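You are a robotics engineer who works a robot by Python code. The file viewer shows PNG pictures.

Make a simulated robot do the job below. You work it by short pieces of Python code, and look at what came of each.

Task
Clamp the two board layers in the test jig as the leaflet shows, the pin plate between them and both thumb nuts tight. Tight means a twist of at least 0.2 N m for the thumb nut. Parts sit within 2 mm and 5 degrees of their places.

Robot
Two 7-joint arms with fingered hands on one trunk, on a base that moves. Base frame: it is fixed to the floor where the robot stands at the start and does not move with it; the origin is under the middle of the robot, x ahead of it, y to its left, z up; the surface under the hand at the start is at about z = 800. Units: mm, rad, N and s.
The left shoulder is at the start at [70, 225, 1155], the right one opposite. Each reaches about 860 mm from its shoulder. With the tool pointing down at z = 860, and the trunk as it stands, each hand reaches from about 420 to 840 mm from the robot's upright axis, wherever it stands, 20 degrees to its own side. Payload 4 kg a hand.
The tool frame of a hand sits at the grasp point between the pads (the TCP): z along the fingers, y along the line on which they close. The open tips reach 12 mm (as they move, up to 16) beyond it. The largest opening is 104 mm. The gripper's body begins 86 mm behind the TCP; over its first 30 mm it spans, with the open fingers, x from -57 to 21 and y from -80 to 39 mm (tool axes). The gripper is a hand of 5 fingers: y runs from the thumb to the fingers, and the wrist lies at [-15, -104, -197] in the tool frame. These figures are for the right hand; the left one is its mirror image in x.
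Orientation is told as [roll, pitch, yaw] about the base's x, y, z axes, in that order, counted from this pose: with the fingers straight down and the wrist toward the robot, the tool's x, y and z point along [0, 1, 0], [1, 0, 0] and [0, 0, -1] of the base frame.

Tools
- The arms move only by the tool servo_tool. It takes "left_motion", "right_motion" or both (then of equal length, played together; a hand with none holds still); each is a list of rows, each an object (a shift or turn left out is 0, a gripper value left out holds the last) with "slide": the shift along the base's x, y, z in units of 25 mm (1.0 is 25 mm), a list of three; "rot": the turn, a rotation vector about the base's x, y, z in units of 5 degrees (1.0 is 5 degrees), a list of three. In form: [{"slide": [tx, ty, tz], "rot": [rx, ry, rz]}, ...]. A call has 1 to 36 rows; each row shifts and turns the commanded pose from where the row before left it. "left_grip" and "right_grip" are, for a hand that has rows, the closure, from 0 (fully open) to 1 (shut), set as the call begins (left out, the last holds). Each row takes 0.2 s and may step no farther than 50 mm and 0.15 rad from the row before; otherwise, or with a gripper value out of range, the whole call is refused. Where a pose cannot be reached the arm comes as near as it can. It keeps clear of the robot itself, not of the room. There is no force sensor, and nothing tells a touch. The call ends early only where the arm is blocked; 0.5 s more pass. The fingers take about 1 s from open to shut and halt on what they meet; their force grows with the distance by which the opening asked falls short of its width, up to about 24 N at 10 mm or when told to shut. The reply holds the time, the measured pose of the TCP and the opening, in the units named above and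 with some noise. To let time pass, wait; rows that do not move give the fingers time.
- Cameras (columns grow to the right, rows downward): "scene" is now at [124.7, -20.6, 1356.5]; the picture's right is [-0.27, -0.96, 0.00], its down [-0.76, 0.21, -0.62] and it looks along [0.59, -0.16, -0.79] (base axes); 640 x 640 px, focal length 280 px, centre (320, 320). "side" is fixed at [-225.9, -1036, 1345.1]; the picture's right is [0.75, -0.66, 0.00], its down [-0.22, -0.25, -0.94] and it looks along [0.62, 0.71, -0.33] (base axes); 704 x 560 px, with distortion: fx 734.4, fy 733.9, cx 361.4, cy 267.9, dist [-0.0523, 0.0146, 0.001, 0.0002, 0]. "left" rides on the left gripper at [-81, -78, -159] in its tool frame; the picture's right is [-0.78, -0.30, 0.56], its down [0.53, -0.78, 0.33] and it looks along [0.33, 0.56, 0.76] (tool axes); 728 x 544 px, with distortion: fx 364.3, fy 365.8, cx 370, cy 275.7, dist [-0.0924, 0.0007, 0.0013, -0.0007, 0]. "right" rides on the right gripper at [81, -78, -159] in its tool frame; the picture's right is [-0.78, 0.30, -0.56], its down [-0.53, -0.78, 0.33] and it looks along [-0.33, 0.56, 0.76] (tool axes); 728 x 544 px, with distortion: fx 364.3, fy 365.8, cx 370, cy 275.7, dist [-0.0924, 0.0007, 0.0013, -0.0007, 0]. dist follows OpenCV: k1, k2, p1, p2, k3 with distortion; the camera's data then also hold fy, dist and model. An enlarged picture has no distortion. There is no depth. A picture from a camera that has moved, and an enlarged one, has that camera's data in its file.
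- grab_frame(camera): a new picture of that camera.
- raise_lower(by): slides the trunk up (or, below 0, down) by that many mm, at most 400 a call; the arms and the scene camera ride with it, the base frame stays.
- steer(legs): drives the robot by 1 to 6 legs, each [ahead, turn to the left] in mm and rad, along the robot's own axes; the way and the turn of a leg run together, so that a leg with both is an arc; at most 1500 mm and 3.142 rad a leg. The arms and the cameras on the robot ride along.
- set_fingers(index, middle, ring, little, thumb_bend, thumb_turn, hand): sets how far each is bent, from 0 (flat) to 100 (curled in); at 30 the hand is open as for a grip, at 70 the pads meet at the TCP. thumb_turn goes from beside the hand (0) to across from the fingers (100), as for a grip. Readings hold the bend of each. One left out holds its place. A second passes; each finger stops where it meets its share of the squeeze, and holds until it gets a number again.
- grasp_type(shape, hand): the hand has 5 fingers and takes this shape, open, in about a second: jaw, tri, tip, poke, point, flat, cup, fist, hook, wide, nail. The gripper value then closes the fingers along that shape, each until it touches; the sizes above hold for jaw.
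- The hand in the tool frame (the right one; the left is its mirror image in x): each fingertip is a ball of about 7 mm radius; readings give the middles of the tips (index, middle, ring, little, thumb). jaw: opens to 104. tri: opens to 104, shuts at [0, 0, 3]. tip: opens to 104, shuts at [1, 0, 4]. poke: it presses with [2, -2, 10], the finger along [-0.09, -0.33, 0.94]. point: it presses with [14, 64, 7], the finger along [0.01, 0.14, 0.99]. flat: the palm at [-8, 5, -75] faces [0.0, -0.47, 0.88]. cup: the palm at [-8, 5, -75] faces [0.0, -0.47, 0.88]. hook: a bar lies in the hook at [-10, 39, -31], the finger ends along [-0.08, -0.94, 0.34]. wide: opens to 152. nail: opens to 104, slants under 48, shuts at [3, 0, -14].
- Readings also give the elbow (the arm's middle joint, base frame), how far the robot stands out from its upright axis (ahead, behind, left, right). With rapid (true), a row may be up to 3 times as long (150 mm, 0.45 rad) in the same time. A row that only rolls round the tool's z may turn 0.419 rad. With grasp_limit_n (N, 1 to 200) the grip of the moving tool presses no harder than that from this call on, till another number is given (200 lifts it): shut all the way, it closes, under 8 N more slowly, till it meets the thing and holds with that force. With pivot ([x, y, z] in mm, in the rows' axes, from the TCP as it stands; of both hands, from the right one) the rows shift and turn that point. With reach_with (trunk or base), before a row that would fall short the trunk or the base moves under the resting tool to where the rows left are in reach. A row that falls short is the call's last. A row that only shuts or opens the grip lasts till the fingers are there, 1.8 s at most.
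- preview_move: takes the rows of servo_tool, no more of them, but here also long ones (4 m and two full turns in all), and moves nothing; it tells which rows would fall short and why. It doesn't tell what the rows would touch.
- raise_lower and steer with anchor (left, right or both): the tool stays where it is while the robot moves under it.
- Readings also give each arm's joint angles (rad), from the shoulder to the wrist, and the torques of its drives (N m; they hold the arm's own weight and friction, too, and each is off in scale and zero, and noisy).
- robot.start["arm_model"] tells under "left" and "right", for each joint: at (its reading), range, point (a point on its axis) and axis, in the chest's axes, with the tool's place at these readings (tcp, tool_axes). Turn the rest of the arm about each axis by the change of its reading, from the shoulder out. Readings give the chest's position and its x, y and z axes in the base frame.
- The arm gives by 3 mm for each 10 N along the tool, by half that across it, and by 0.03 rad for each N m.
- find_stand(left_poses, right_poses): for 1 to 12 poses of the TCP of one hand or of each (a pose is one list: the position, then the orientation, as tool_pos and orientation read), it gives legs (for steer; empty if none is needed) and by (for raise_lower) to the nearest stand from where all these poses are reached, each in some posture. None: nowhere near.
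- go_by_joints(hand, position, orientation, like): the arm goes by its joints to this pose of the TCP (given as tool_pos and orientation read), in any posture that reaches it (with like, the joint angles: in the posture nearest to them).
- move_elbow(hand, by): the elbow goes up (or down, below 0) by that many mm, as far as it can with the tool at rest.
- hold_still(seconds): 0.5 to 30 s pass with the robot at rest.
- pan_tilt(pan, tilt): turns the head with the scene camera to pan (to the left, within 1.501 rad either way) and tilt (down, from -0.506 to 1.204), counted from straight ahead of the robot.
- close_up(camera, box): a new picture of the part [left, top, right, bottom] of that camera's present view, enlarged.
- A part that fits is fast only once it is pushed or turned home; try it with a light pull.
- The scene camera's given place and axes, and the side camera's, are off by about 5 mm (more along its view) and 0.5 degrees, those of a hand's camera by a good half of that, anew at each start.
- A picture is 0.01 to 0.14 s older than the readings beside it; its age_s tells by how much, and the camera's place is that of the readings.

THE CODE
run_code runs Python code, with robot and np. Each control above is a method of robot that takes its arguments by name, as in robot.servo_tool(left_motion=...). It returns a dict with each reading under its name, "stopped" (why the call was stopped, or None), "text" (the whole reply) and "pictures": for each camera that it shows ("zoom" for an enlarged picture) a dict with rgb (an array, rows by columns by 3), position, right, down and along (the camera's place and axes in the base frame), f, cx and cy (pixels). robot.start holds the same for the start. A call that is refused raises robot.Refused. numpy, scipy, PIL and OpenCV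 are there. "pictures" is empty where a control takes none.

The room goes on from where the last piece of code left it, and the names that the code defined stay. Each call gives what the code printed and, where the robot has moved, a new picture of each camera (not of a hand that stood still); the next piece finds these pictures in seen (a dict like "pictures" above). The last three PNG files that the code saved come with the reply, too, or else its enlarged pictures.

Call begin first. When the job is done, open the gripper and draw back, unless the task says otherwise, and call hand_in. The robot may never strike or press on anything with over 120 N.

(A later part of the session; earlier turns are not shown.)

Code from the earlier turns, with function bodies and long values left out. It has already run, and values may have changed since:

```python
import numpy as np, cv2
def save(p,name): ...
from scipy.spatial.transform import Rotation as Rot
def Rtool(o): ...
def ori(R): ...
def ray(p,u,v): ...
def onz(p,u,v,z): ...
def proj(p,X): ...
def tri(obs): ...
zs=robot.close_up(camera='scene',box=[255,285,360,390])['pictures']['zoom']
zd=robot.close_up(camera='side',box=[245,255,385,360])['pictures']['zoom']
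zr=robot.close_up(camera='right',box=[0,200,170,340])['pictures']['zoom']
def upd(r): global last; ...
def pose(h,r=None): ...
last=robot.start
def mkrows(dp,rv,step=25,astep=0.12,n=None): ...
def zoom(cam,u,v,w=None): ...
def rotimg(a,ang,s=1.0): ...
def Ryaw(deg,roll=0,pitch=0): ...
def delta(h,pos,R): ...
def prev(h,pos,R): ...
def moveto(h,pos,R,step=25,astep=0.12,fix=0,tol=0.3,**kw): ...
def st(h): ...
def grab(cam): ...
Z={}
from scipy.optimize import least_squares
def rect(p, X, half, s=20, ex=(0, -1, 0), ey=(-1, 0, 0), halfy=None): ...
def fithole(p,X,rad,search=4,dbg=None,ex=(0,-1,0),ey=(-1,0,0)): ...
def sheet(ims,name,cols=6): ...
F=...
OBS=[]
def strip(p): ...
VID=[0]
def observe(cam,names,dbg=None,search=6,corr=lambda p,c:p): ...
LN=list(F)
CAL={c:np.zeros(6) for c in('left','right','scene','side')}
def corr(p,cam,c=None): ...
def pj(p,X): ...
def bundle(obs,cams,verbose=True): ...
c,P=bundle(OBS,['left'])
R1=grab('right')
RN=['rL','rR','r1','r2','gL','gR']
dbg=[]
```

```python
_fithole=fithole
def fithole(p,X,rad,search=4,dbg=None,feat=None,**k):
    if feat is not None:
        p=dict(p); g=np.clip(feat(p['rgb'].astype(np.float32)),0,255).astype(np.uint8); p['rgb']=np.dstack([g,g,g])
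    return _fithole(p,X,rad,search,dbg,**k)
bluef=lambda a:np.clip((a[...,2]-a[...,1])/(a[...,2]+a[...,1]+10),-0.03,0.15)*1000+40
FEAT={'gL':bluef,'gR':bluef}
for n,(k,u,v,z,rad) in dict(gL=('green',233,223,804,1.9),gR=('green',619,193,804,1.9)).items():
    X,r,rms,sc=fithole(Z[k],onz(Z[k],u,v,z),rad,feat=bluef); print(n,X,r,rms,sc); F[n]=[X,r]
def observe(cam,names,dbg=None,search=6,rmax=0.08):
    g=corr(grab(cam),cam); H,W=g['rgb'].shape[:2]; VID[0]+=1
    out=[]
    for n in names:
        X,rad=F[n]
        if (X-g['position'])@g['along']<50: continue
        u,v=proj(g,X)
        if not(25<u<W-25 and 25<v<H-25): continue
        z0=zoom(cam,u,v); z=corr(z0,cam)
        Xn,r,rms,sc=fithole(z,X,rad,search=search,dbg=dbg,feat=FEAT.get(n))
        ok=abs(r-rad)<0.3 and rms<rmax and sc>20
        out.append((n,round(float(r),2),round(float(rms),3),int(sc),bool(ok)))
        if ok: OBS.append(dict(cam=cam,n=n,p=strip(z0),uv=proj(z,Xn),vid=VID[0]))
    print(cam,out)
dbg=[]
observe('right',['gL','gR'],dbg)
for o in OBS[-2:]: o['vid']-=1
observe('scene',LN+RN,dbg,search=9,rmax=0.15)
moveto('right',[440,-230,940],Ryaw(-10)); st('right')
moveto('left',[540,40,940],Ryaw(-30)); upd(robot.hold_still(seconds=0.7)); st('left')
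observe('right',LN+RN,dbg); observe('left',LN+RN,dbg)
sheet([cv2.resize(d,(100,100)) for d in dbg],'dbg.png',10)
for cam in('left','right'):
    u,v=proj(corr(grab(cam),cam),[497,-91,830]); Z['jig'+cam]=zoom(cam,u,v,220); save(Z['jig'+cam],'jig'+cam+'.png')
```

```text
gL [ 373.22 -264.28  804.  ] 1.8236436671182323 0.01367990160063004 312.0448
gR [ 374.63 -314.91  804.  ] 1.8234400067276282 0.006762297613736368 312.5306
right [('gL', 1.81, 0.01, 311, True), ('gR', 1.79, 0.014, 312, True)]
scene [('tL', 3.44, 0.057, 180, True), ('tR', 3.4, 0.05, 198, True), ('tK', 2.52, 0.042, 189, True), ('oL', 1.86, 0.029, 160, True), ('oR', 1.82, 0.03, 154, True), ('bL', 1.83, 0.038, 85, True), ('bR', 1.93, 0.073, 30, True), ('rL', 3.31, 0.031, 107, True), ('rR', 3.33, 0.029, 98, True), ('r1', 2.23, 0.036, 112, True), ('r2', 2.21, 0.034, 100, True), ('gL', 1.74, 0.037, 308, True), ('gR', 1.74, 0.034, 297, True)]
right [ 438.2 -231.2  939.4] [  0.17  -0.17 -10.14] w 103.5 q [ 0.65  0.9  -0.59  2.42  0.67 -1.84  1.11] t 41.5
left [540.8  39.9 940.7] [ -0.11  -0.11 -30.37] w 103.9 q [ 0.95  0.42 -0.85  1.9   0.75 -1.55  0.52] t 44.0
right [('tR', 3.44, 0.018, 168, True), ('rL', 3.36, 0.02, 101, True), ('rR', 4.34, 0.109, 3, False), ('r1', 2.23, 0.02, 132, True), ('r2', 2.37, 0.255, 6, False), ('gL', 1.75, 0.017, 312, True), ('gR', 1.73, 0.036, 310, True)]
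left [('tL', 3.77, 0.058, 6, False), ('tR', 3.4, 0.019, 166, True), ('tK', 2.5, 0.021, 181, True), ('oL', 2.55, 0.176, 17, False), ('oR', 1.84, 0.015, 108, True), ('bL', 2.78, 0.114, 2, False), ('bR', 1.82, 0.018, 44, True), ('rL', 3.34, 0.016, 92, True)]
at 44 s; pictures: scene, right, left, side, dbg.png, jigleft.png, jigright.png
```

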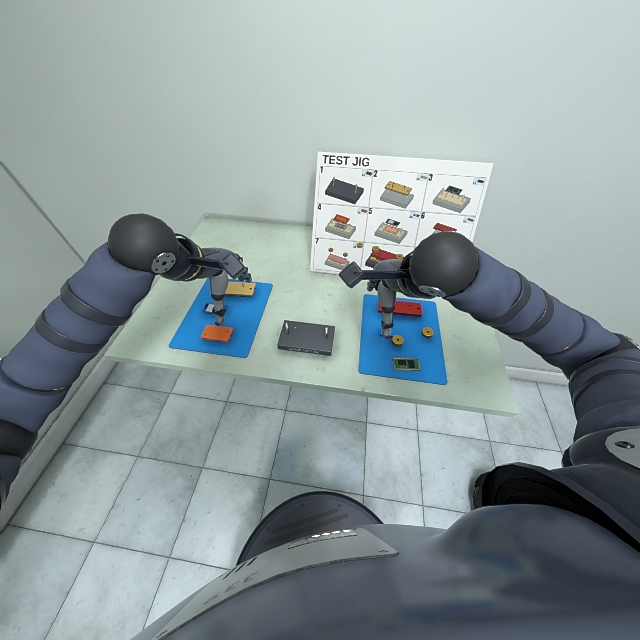

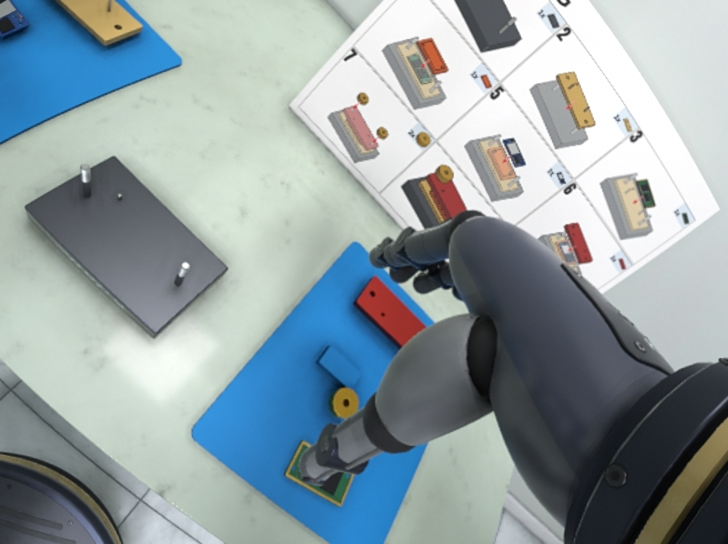

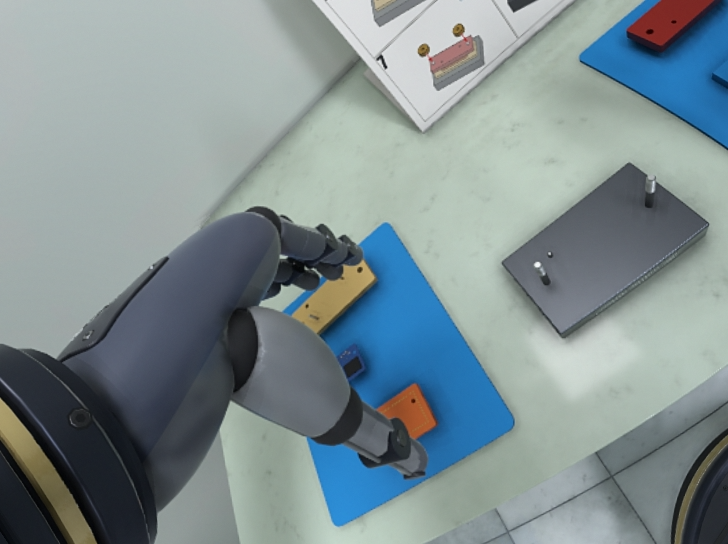

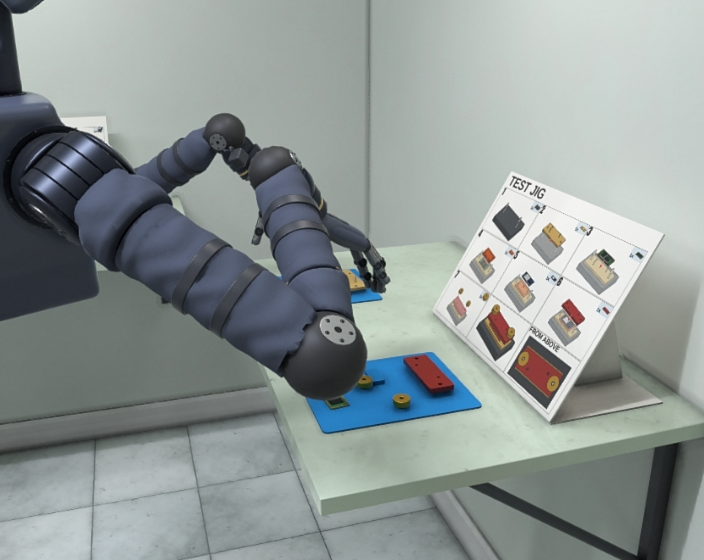

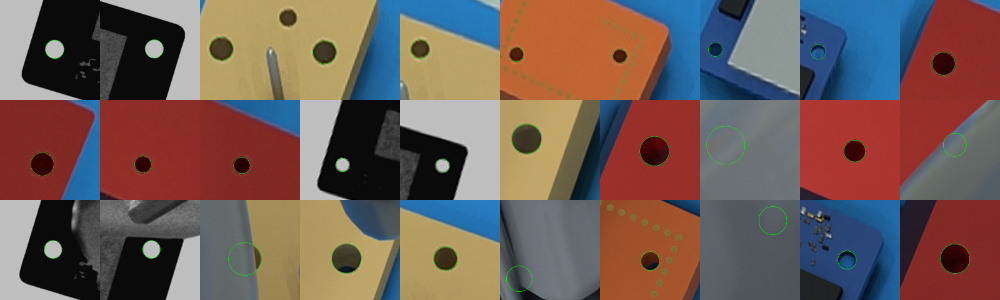

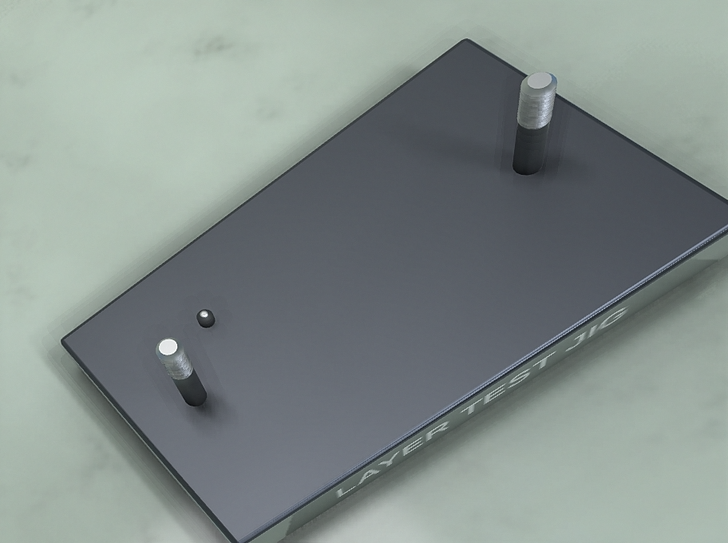

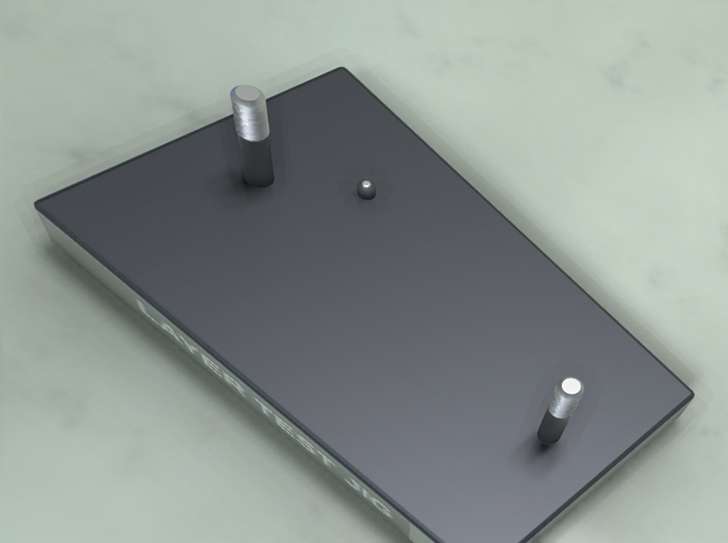

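```python
vL=VID[0]; vR=VID[0]-1
def addobs(cam,n,p,uv,vid): OBS.append(dict(cam=cam,n=n,p=strip(p),uv=np.array(uv,float),vid=vid))
F['sL']=[np.array([515.9,-49.6,851.5]),2.0];F['sR']=[np.array([478.7,-133.3,851.5]),2.0];F['kP']=[np.array([524,-70,821.]),0.6]
dbg=[]
vScene=[o['vid'] for o in OBS if o['cam']=='scene'][0]
for cam,p,vid,pts in [('left',Z['jigleft'],vL,dict(sL=(168.5,346),sR=(539.5,80))),('right',Z['jigright'],vR,dict(sL=(247,92.5),sR=(570.5,385.5))),
    ('right',zr,100,dict(sL=(196,93.5),sR=(405.5,349))),('scene',zs,vScene,dict(sL=(191.5,234),sR=(436,264)))]:
    for n,uv in pts.items():
        X,r,rms,sc=fithole(p,onz(p,*uv,851.5),2.0,search=0.5,dbg=dbg); print(cam,n,X,r,rms,sc,proj(p,X),uv)
        addobs(cam,n,p,proj(p,X) if np.linalg.norm(proj(p,X)-uv-.5)<2 else np.array(uv)+.5,vid)
addobs('left','kP',Z['jigleft'],(204.5,314),vL);addobs('right','kP',Z['jigright'],(366.5,184.5),vR);addobs('right','kP',zr,(307.5,161),100)
addobs('side','sL',zd,(324.5,232),101);addobs('side','sR',zd,(389.3,326),101)
for n,uv in dict(tR=(558,172),tK=(526,109),oL=(139,167),oR=(203,203.5)).items():
    X,r,rms,sc=fithole(zd,onz(zd,*uv,F[n][0][2]),F[n][1],search=1.5,dbg=dbg); print(n,r,rms,sc); addobs('side',n,zd,proj(zd,X),101)
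ze=robot.close_up(camera='side',box=[380,340,480,410])['pictures']['zoom']
for n in ['rL','rR','r1','r2']:
    X,r,rms,sc=fithole(ze,F[n][0],F[n][1],search=10,dbg=dbg); print(n,X,r,rms,sc)
    if rms<.2: addobs('side',n,ze,proj(ze,X),101)
sheet(dbg,'dbg.png')
def bundle(obs,cams,verbose=True,st_=0.7,sr_=0.002,sig=0.06):
    names=sorted({o['n'] for o in obs}); vids=sorted({o['vid'] for o in obs if o['cam'] in('left','right')})
    nc=6*len(cams);npn=3*len(names)
    x0=np.r_[np.concatenate([CAL[c] for c in cams]),np.concatenate([F[n][0] for n in names]),np.zeros(6*len(vids))]
    A=np.array([np.stack([o['p']['right'],o['p']['down'],o['p']['along']],1) for o in obs]);U,_,Vt=np.linalg.svd(A);A=U@Vt
    T=np.array([o['p']['position'] for o in obs]);xy=np.array([(o['uv']-[o['p']['cx'],o['p']['cy']])/[o['p']['f'],o['p'].get('fy',o['p']['f'])] for o in obs])
    ci=np.array([cams.index(o['cam']) for o in obs]);ni=np.array([names.index(o['n']) for o in obs]);vi=np.array([vids.index(o['vid']) if o['cam'] in('left','right') else -1 for o in obs])
    sg=np.array([{'side':4,'scene':2}.get(o['cam'],1)*sig for o in obs])
    def res(x,full=False):
        C=x[:nc].reshape(-1,6);P=x[nc:nc+npn].reshape(-1,3);V=x[nc+npn:].reshape(-1,6)
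        D=C[ci]+np.vstack([V,np.zeros(6)])[vi]
        Q=np.einsum('nji,nj->ni',A,P[ni]-T)-D[:,:3]
        Q=Rot.from_rotvec(D[:,3:]).inv().apply(Q)
        r=Q[:,:2]-xy*Q[:,2:]
        if full: return dict(zip(cams,C)),dict(zip(names,P)),dict(zip(vids,V)),r
        return np.r_[np.ravel(r/sg[:,None]),np.ravel(C/np.r_[4,4,4,.007,.007,.007]),np.ravel(V/np.r_[st_,st_,st_,sr_,sr_,sr_])]
    s=least_squares(res,x0,loss='soft_l1',f_scale=2,x_scale='jac')
    c,P,V,r=res(s.x,True)
    if verbose:
        for k in cams: print(k,c[k][:3],np.degrees(c[k][3:]))
        for n in names: print(n,P[n])
        for v in sorted({o['vid'] for o in obs}):
            m=[i for i,o in enumerate(obs) if o['vid']==v]
            print('view',v,obs[m[0]]['cam'],len(m),'rms',r[m].std(0),(V[v][:3],np.degrees(V[v][3:])) if v in V else '')
    return c,P
c,P=bundle(OBS,['left','right','scene','side'])
for a,b in [('tL','tR'),('rL','rR'),('sL','sR'),('oL','oR'),('bL','bR'),('gL','gR'),('r1','r2')]:
    d=P[a]-P[b];print(a,b,np.linalg.norm(d),np.degrees(np.arctan2(d[1],d[0]))-90)
```

```text
left sL [518.09 -55.08 851.5 ] 2.0432631137774018 0.004988766057697491 212.46669 [168.1  347.03] (168.5, 346)
left sR [ 480.49 -139.23  851.5 ] 2.1647884828528894 0.0695045647266086 60.419365 [539.34  79.62] (539.5, 80)
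right sL [516.61 -50.5  851.5 ] 2.0698839645846014 0.05288320533164037 35.01273 [247.2  92.5] (247, 92.5)
right sR [ 479.25 -134.85  851.5 ] 2.0491134406565963 0.006913075188061724 215.90363 [571.34 386.14] (570.5, 385.5)
right sL [515.2  -50.93 851.5 ] 2.0128097266747718 0.05612938312083138 65.192474 [195.47  93.9 ] (196, 93.5)
right sR [ 478.15 -134.43  851.5 ] 2.047265926059576 0.01585758751550692 220.45003 [405.57 349.47] (405.5, 349)
scene sL [515.55 -49.33 851.5 ] 2.039873345253083 0.046452672411089746 99.515625 [191.72 233.92] (191.5, 234)
scene sR [ 478.16 -132.96  851.5 ] 2.046168723499976 0.04709067000619516 131.75089 [435.65 263.93] (436, 264)
tR 3.388744200205021 0.0732588334105495 121.0841
tK 2.46810060665154 0.09555537890392407 112.03593
oL 1.8425977761678989 0.07755474537873452 101.686134
oR 1.8398719821839948 0.09179414327898594 101.93699
rL [ 537.39 -301.41  818.  ] 3.3370196504407197 0.03916398134599186 92.95787
rR [ 503.07 -384.18  818.  ] 3.3433810099635166 0.031503249559775126 103.067535
r1 [ 521.07 -317.27  818.  ] 2.2264042407616107 0.02893837253241993 96.911156
r2 [ 517.51 -367.59  818.  ] 2.215123251975397 0.026395275835112475 103.23062
left [ 3.27 -0.29 -0.42] [-0.14 -0.05 -0.3 ]
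right [ 2.41 -1.12  2.22] [-0.2   0.08 -0.15]
scene [2.26 0.75 7.15] [ 0.46  0.26 -0.21]
side [-1.74  1.31 -3.22] [ 0.13  0.2  -0.01]
bL [644.31 132.21 812.51]
bR [639.51  81.86 812.41]
gL [ 374.62 -268.5   804.26]
gR [ 375.98 -319.13  804.09]
kP [522.83 -75.72 824.87]
oL [563.27 129.62 816.34]
oR [558.51  79.26 816.3 ]
r1 [ 522.64 -319.4   819.33]
r2 [ 518.81 -369.8   819.33]
rL [ 539.08 -303.49  819.33]
rR [ 504.25 -386.46  819.32]
sL [515.38 -55.84 856.08]
sR [ 478.93 -138.35  856.14]
tK [724.53  76.83 817.2 ]
tL [715.35  95.97 817.29]
tR [685.25  11.15 817.3 ]
view 1 left 7 rms [0.01 0.02] (array([-0.52,  0.45, -0.8 ]), array([-0.19, -0.04, -0.17]))
view 2 left 5 rms [0.01 0.02] (array([0.08, 0.3 , 0.28]), array([-0.02, -0.02,  0.06]))
view 3 left 7 rms [0.02 0.02] (array([ 0.56, -0.18,  0.23]), array([ 0.03,  0.02, -0.03]))
view 4 left 7 rms [0.02 0.02] (array([-0.26,  0.81, -0.2 ]), array([-0.05, -0.03,  0.04]))
view 5 left 7 rms [0.02 0.02] (array([ 0.19,  0.24, -0.05]), array([ 0.05, -0.01,  0.07]))
view 6 left 7 rms [0.01 0.02] (array([ 1.  , -0.59, -0.3 ]), array([ 0.04,  0.02, -0.06]))
view 7 left 7 rms [0.02 0.02] (array([ 0.08, -0.35,  0.26]), array([0.03, 0.01, 0.04]))
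view 8 right 4 rms [0.02 0.03] (array([ 0.11, -0.12,  0.58]), array([ 0.03,  0.05, -0.  ]))
view 9 right 4 rms [0.01 0.03] (array([-0.11,  0.08,  0.41]), array([-0.04,  0.  ,  0.01]))
view 10 right 4 rms [0.01 0.03] (array([ 0.13, -0.69, -0.35]), array([ 0.08,  0.01, -0.02]))
view 11 right 4 rms [0.01 0.02] (array([-0.35,  0.08,  0.07]), array([-0.03, -0.03,  0.03]))
view 12 right 4 rms [0.01 0.03] (array([ 0.6 ,  0.32, -0.29]), array([-0.04,  0.06,  0.03]))
view 13 right 4 rms [0.03 0.01] (array([-0.24,  0.32, -0.04]), array([-0.02, -0.07, -0.12]))
view 14 right 6 rms [0.02 0.02] (array([-0.  ,  0.31, -0.01]), array([-0.04, -0.02,  0.04]))
view 16 scene 15 rms [0.04 0.03] 
view 17 right 8 rms [0.01 0.03] (array([ 0.03, -0.01, -0.12]), array([-0.02,  0.05,  0.04]))
view 18 left 8 rms [0.03 0.03] (array([-1.07, -0.68,  0.49]), array([ 0.06,  0.04, -0.  ]))
view 100 right 3 rms [0.01 0.01] (array([-0.06, -0.38, -0.16]), array([ 0.08, -0.05, -0.03]))
view 101 side 10 rms [0.06 0.04] 
tL tR 89.99720928013568 -19.537069106203703
rL rR 89.98432203002358 -22.77277438184049
sL sR 90.20529908403938 -23.831954655601535
oL oR 50.58794789422222 -5.397141799107644
bL bR 50.578523104038844 -5.44765538482045
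gL gR 50.645687974459975 1.5360789984787147
r1 r2 50.54943862604231 -4.343973166820959
at 44 s; pictures: dbg.png
```

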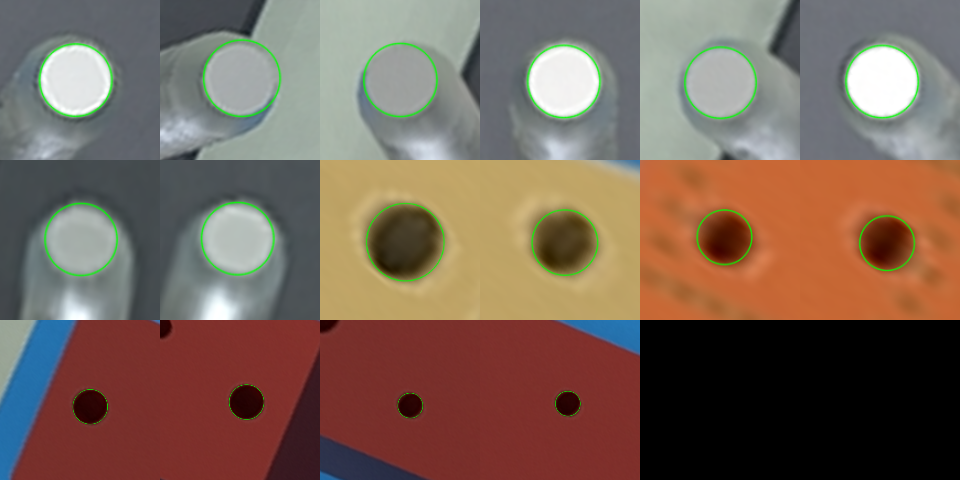

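```python
for k in c: CAL[k]=c[k]
for n in P: F[n][0]=P[n]
def axes(yaw):
    a=np.radians(yaw); v=np.array([np.cos(a),np.sin(a),0]); u=np.array([np.sin(a),-np.cos(a),0]); return u,v
V1=np.r_[-0.52,0.45,-0.8,np.radians([-0.19,-0.04,-0.17])]; V8=np.r_[0.11,-0.12,0.58,np.radians([0.03,0.05,0])]
def top(p,C,yaw,hu,hv,s=6,grid=10):
    u,v=axes(yaw); img,_=rect(p,C,hu,s,u,-v,hv); img=img.copy()
    for g in range(-(hu//grid)*grid,hu+1,grid):
        x=int((g+hu)*s); cv2.line(img,(x,0),(x,8),(255,255,255),1); cv2.putText(img,str(g),(x-8,20),0,0.35,(255,255,255),1)
    for g in range(-(hv//grid)*grid,hv+1,grid):
        y=int((hv-g)*s); cv2.line(img,(0,y),(8,y),(255,255,255),1); cv2.putText(img,str(g),(10,y+4),0,0.35,(255,255,255),1)
    return img
A0=np.degrees(np.arctan2(16,48))
def frame2(L,Rr,flip=False):
    d=L-Rr; yaw=np.degrees(np.arctan2(d[1],d[0]))-90-A0; u,v=axes(yaw)
    return (L+Rr)/2+v,yaw
PART={}
PART['tan']=((P['tL']+P['tR'])/2,-19.54);PART['red']=((P['rL']+P['rR'])/2,-22.77);PART['jig']=((P['sL']+P['sR'])/2,-23.83)
PART['orange']=frame2(P['oL'],P['oR']);PART['blue']=frame2(P['bL'],P['bR']);PART['green']=frame2(P['gR'],P['gL'])
print(PART)
ims=[]
for n,cam,V in [('tan','left',V1),('red','right',V8),('orange','left',V1),('blue','left',V1),('green','right',V8)]:
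    ims.append(top(corr(Z[n],cam,CAL[cam]+V),*PART[n],60,26,s=5))
pn=corr(Z['nuts'],'right',CAL['right']+V8)
ims.append(top(pn,[428,-333,821],-90+90,60,26,s=5))
sheet(ims,'a.png',2)
pt=corr(Z['tan'],'left',CAL['left']+V1)
u,v=axes(PART['tan'][1])
for uv in [(393.5,160),(225,355)]:
    for z in (829,831,833):
        d=onz(pt,*uv,z)-PART['tan'][0]; print(z,d@u,d@v)
d=P['tK']-PART['tan'][0]; print('key',d@u,d@v)
u,v=axes(PART['jig'][1]); d=P['kP']-PART['jig'][0]; print('keypin',d@u,d@v)
```

```text
{'tan': (array([700.3 ,  53.56, 817.3 ]), -19.54), 'red': (array([ 521.67, -344.98,  819.32]), -22.77), 'jig': (array([497.15, -97.09, 856.11]), -23.83), 'orange': (array([561.8 , 104.04, 816.32]), np.float64(-23.832090622029654)), 'blue': (array([642.83, 106.63, 812.46]), np.float64(-23.88260420774246)), 'green': (array([ 374.34, -293.53,  804.17]), np.float64(-196.8988698244433))}
829 24.19935979895953 8.679995580102581
831 24.09031486186872 7.120973647099953
833 23.98126992477789 5.5619517140973205
829 -24.28578372696707 -7.643775246720774
831 -24.016985966115644 -9.075586715625262
833 -23.748188205264203 -10.507398184529745
key -30.032338282031077 15.049269267138046
keypin -29.92960122507732 14.853348929682745
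at 44 s; pictures: a.png
```

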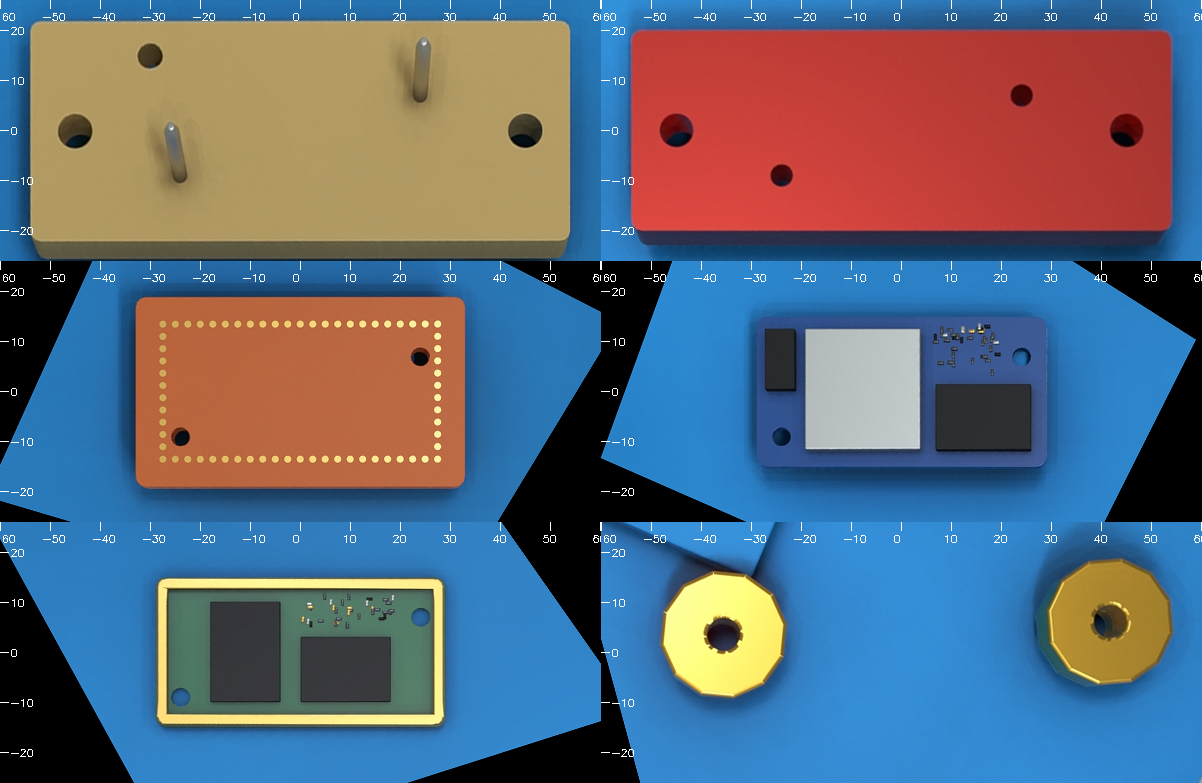

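```python
moveto('right',[430,-380,1060],Ryaw(0)); st('right'); print(last['right_elbow'])
def grip(h,g,n=1,**k):
    return upd(robot.servo_tool(**{h+'_motion':[{'slide':[0,0,0]}]*n,h+'_grip':g},**k))
def tips(h): print('   w',last[h+'_width'],'tips',last[h+'_fingertips'],'bend',last[h+'_bend'])
ims=[]
for shape in ['tri','nail']:
    upd(robot.grasp_type(shape=shape,hand='left')); print(shape); tips('left')
    for g in [0.4,0.5,0.58,0.66,0.72,0.8]:
        grip('left',g); print(g,end=''); tips('left')
        if g in(0.58,0.72):
            u,v=proj(corr(grab('side'),'side'),pose('left')[0]+[0,0,25]); ims.append(zoom('side',u,v)['rgb'])
sheet(ims,'a.png',2)
```

```text
right [ 430.3 -378.9 1059.3] [ 0.17 -0.17  0.  ] w 103.5 q [ 0.26  1.4   0.23  2.21  1.35 -1.52  0.59] t 45.9
[101.3, -551.4, 1109.8]
tri
   w 101.9 tips [[-7.7, 58.3, 3.0], [9.4, 58.7, 3.7], [25.6, -6.0, -52.6], [35.7, -9.4, -56.9], [-0.7, -59.3, 2.0]] bend [31.0, 30.0, 94.0, 93.0, 30.0, 97.0]
0.4   w 62.1 tips [[-9.1, 37.6, 3.7], [8.3, 37.2, 4.2], [25.3, -7.4, -54.7], [36.5, -7.3, -61.5], [0.5, -37.9, 3.0]] bend [46.0, 46.0, 95.0, 96.0, 47.0, 100.0]
0.5   w 52.2 tips [[-8.4, 32.8, 4.0], [8.4, 32.8, 3.3], [25.3, -7.4, -54.7], [36.5, -7.3, -61.5], [-0.2, -33.4, 2.9]] bend [50.0, 50.0, 95.0, 96.0, 50.0, 100.0]
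0.58   w 42.8 tips [[-9.1, 28.6, 3.8], [8.9, 28.4, 4.2], [25.3, -7.4, -54.7], [36.5, -7.3, -61.5], [0.1, -29.7, 3.9]] bend [53.0, 53.0, 95.0, 96.0, 53.0, 100.0]
0.66   w 33.4 tips [[-9.0, 22.4, 3.5], [9.6, 23.5, 3.3], [24.5, -7.3, -56.0], [36.3, -7.8, -63.5], [-0.5, -21.3, 1.6]] bend [59.0, 58.0, 96.0, 97.0, 58.0, 100.0]
0.72   w 27.3 tips [[-8.9, 20.9, 4.1], [9.6, 20.3, 4.1], [24.9, -7.6, -54.5], [36.0, -8.0, -61.2], [0.0, -20.8, 2.9]] bend [59.0, 59.0, 95.0, 96.0, 60.0, 100.0]
0.8   w 19.0 tips [[-9.0, 17.1, 3.8], [8.8, 17.7, 4.1], [25.3, -7.6, -55.7], [36.1, -7.3, -61.7], [0.4, -14.4, 2.9]] bend [62.0, 63.0, 95.0, 97.0, 63.0, 100.0]
nail
   w 99.5 tips [[-0.7, 58.0, 2.9], [8.4, -3.3, -45.7], [24.8, -6.7, -54.9], [36.1, -7.3, -61.7], [0.2, -59.2, 2.8]] bend [30.0, 91.0, 95.0, 96.0, 33.0, 97.0]
0.4   w 62.1 tips [[-0.3, 38.0, -4.0], [9.3, -3.7, -46.9], [24.8, -6.7, -54.9], [36.1, -7.7, -61.1], [-0.2, -38.6, -4.6]] bend [49.0, 93.0, 95.0, 96.0, 38.0, 100.0]
0.5   w 51.2 tips [[0.1, 33.1, -11.5], [9.3, -3.7, -46.9], [24.4, -7.2, -56.2], [37.4, -8.5, -61.6], [-0.1, -32.7, -11.2]] bend [57.0, 93.0, 95.0, 97.0, 38.0, 100.0]
0.58   w 43.3 tips [[-0.6, 29.5, -12.9], [9.3, -3.7, -46.9], [24.4, -7.2, -56.2], [35.8, -8.1, -62.4], [-1.5, -29.3, -15.2]] bend [62.0, 93.0, 95.0, 97.0, 41.0, 100.0]
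0.66   w 35.4 tips [[-1.8, 24.3, -13.8], [9.3, -3.7, -46.9], [25.3, -6.2, -55.4], [37.1, -7.5, -61.8], [-1.0, -26.7, -15.1]] bend [68.0, 93.0, 95.0, 96.0, 47.0, 100.0]
0.72   w 28.7 tips [[-1.9, 22.5, -14.7], [9.3, -3.7, -46.9], [24.8, -5.9, -55.7], [37.1, -7.5, -61.8], [-2.0, -22.3, -14.7]] bend [70.0, 93.0, 95.0, 96.0, 50.0, 100.0]
0.8   w 20.2 tips [[-3.3, 16.7, -14.8], [9.3, -3.7, -46.9], [25.7, -7.6, -54.8], [37.1, -7.5, -61.8], [-1.7, -18.3, -14.6]] bend [72.0, 93.0, 95.0, 96.0, 50.0, 100.0]
at 60 s; pictures: scene, right, left, side, a.png
```

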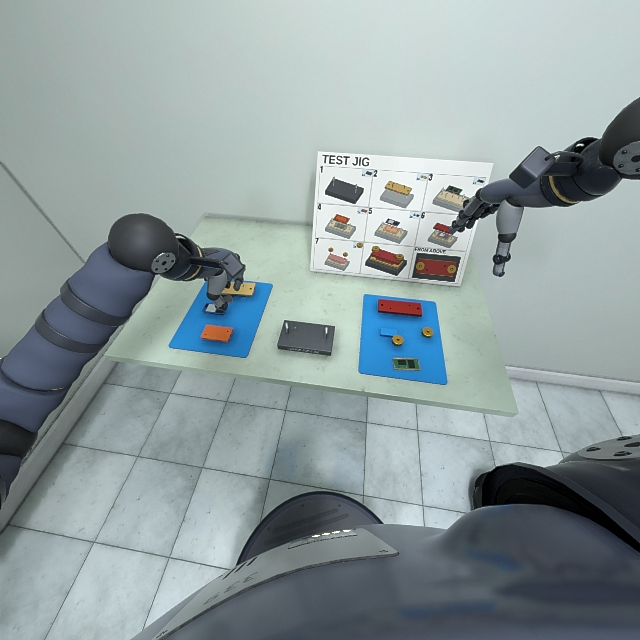

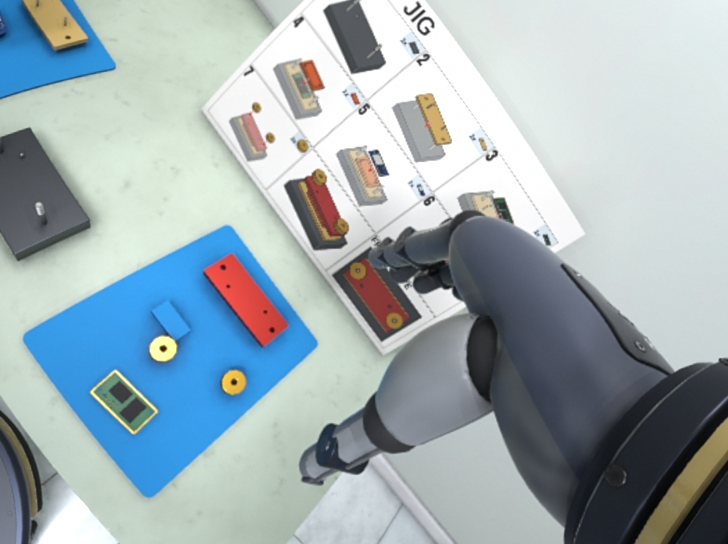

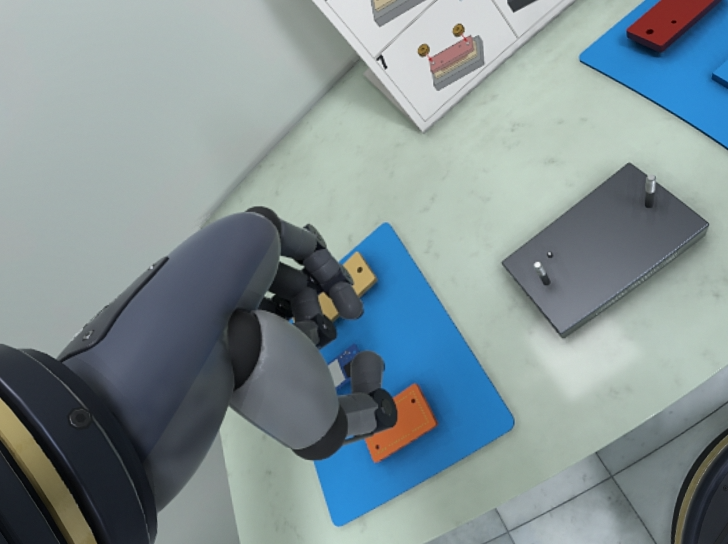

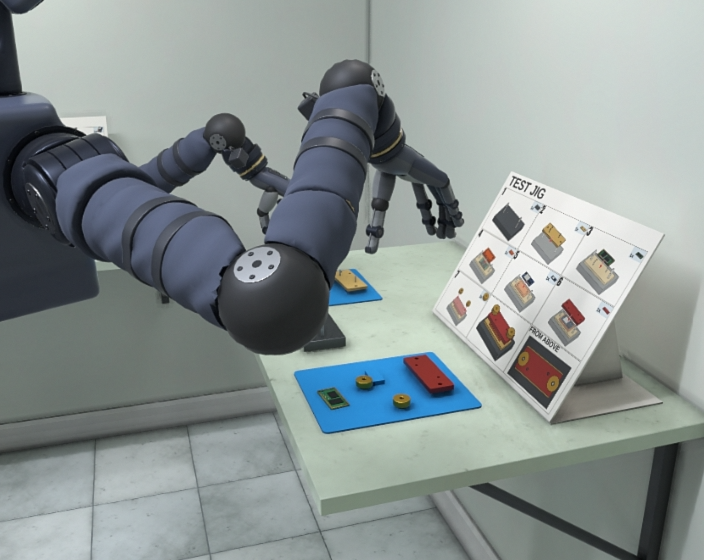

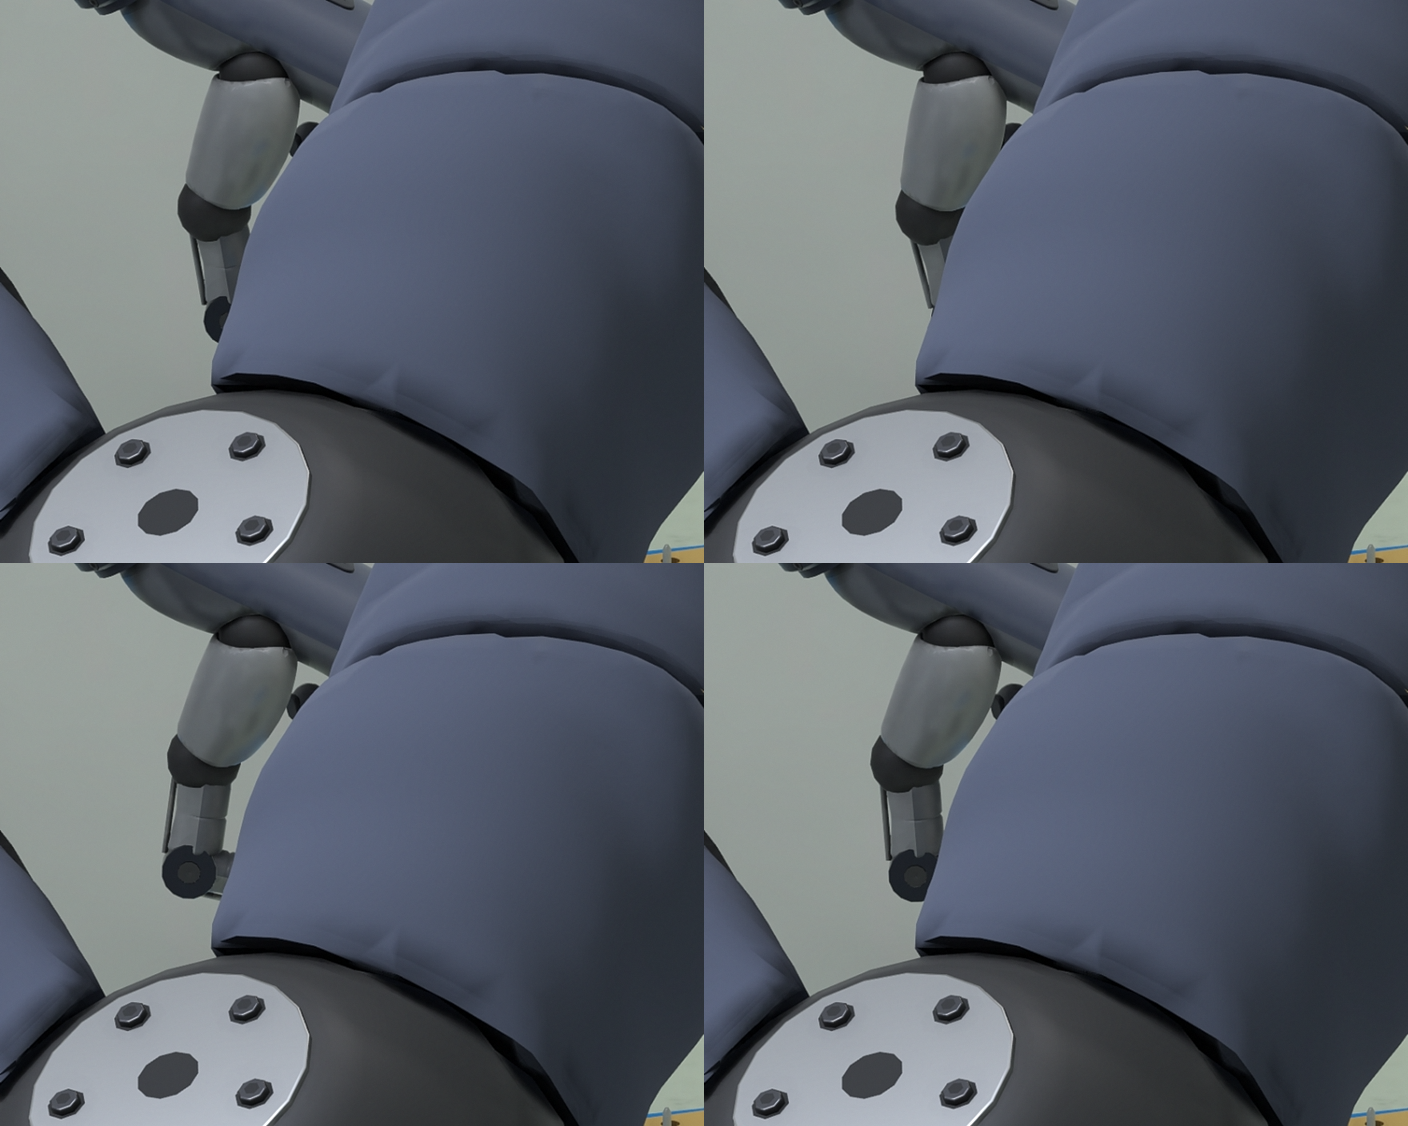

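```python
upd(robot.move_elbow(hand='right',by=180)); st('right'); print(last['right_elbow'])
ims=[]
grip('left',0.7); tips('left')
def zat(cam,X,w=None):
    u,v=proj(corr(grab(cam),cam),X); return corr(zoom(cam,u,v,w),cam)
ims.append(zat('side',pose('left')[0]+[0,0,25])['rgb'])
ims.append(cv2.resize(zat('left',pose('left')[0]+[0,0,15],200)['rgb'],ims[0].shape[1::-1]))
upd(robot.grasp_type(shape='tri',hand='left')); grip('left',0.58); tips('left')
ims.append(zat('side',pose('left')[0]+[0,0,25])['rgb'])
ims.append(cv2.resize(zat('left',pose('left')[0]+[0,0,15],200)['rgb'],ims[0].shape[1::-1]))
sheet(ims,'a.png',2)
```

```text
right [ 430.  -378.4 1058.8] [ 0.06 -0.17 -0.11] w 103.5 q [-0.45  1.52  0.83  2.22  1.39 -1.37  0.63] t 62.7
[80.8, -555.8, 1150.6]
   w 29.6 tips [[-1.1, 22.5, -13.3], [9.3, -3.7, -46.9], [25.7, -7.6, -54.8], [37.1, -7.5, -61.8], [-2.3, -23.0, -14.2]] bend [70.0, 93.0, 95.0, 96.0, 50.0, 100.0]
   w 43.3 tips [[-7.6, 29.3, 3.7], [9.1, 29.3, 4.2], [25.7, -7.6, -54.8], [35.0, -8.5, -61.8], [0.3, -30.1, 3.5]] bend [53.0, 53.0, 95.0, 96.0, 52.0, 100.0]
at 66 s; pictures: scene, left, side, a.png
```

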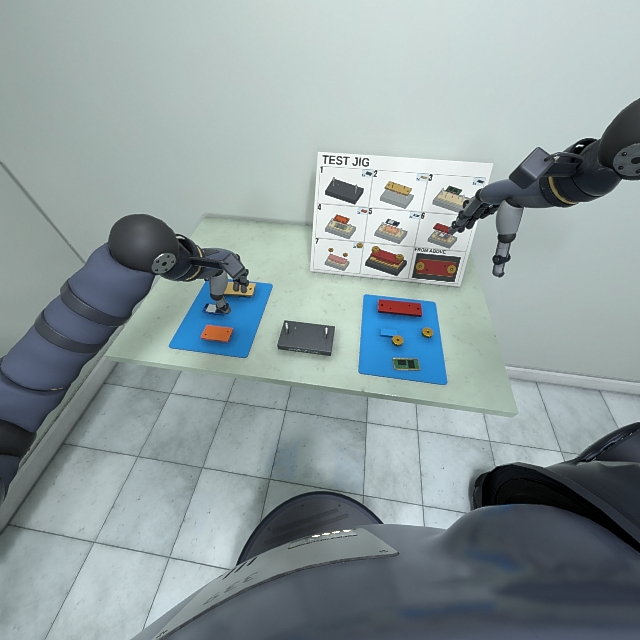

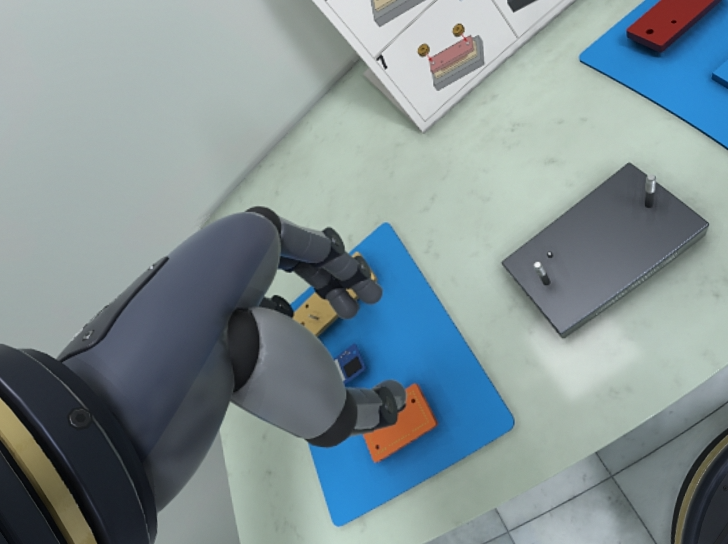

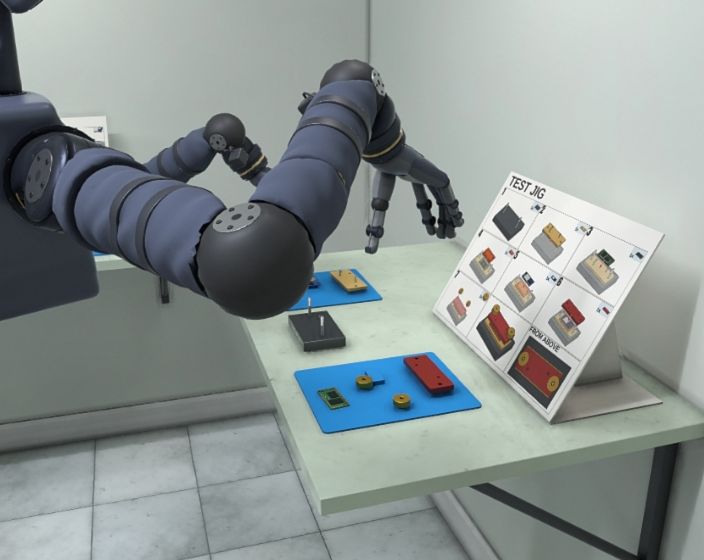

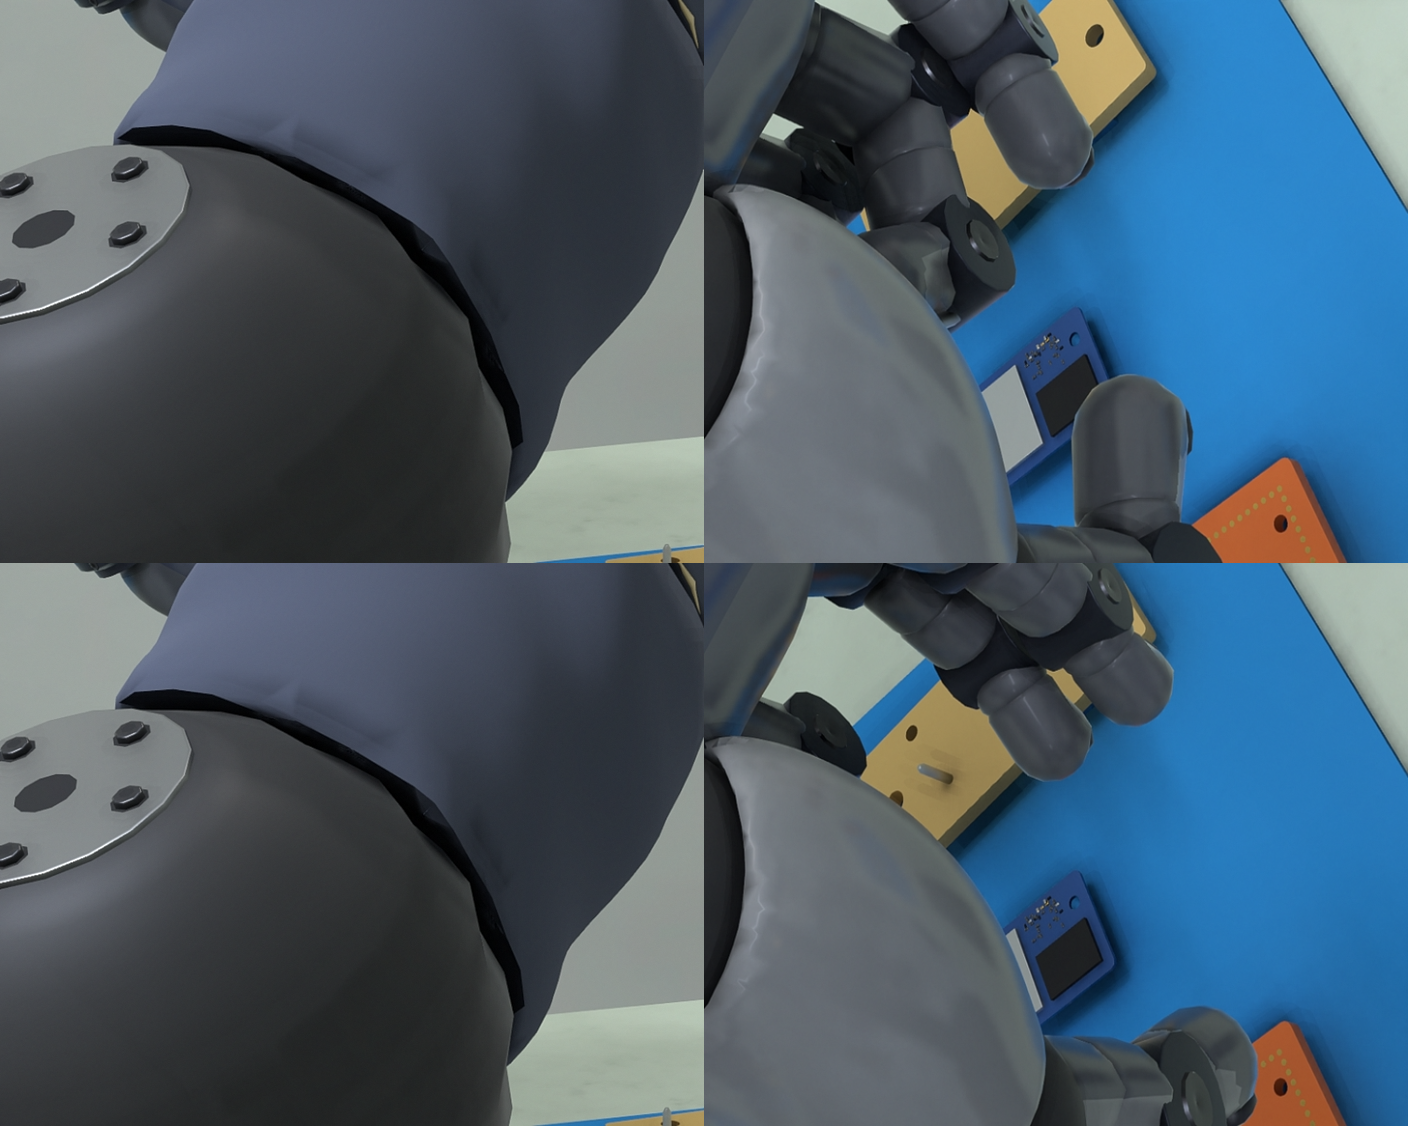

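```python
AM=robot.start['arm_model']
def fk(h,q,chest=np.array([0,0,1155.])):
    m=AM[h]; R=np.eye(3);t=np.zeros(3);pts=[];axs=[]
    for i in range(7):
        p=np.array(m['point'][i]);a=np.array(m['axis'][i]);a=a/np.linalg.norm(a)
        pts.append(R@p+t+chest);axs.append(R@a)
        Ri=Rot.from_rotvec(a*(q[i]-m['at'][i])).as_matrix()
        t=R@(p-Ri@p)+t;R=R@Ri
    return R@np.array(m['tcp'])+t+chest,R@np.array(m['tool_axes']).T,np.array(pts),np.array(axs)
for h in('left','right'):
    p,R,pts,_=fk(h,last[h+'_joint angles'],np.array(last['chest position']));print(h,p,pose(h)[0],pts[3],last[h+'_elbow'])
upd(robot.go_by_joints(hand='right',position=[420,-400,1100],orientation=[0,0,0],like=[0.3,2.05,-0.1,2.15,1.7,-1.0,0.6])); st('right'); print(last['right_elbow'])
ims=[]
ims.append(zat('side',pose('left')[0]+[0,0,25])['rgb'])
upd(robot.grasp_type(shape='nail',hand='left')); grip('left',0.7); tips('left')
ims.append(zat('side',pose('left')[0]+[0,0,25])['rgb'])
upd(robot.grasp_type(shape='tri',hand='left')); grip('left',0.4); tips('left')
sheet(ims,'a.png',2)
```

```text
left [540.82  39.46 941.41] [540.8  39.8 940.7] [329.39 346.53 989.93] [330.1, 347.5, 988.4]
right [ 431.26 -378.64 1061.48] [ 430.1 -378.4 1059.1] [  83.48 -555.75 1151.82] [82.6, -553.1, 1148.8]
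right [ 419.5 -400.  1099.5] [ 0.   -0.11 -0.06] w 103.5 q [ 0.49  1.98 -0.23  2.14  1.73 -1.03  0.52] t 68.2
[29.1, -531.7, 1277.5]
   w 30.5 tips [[-1.4, 21.5, -13.6], [9.3, -4.4, -47.2], [25.0, -7.8, -55.9], [36.9, -7.6, -61.4], [-1.7, -22.7, -14.7]] bend [71.0, 93.0, 95.0, 96.0, 50.0, 100.0]
   w 63.4 tips [[-8.7, 39.0, 3.9], [9.3, 38.0, 5.0], [23.6, -7.4, -54.3], [35.8, -8.3, -62.3], [-0.5, -39.2, 2.8]] bend [45.0, 46.0, 95.0, 96.0, 46.0, 99.0]
at 73 s; pictures: scene, right, left, side, a.png
```

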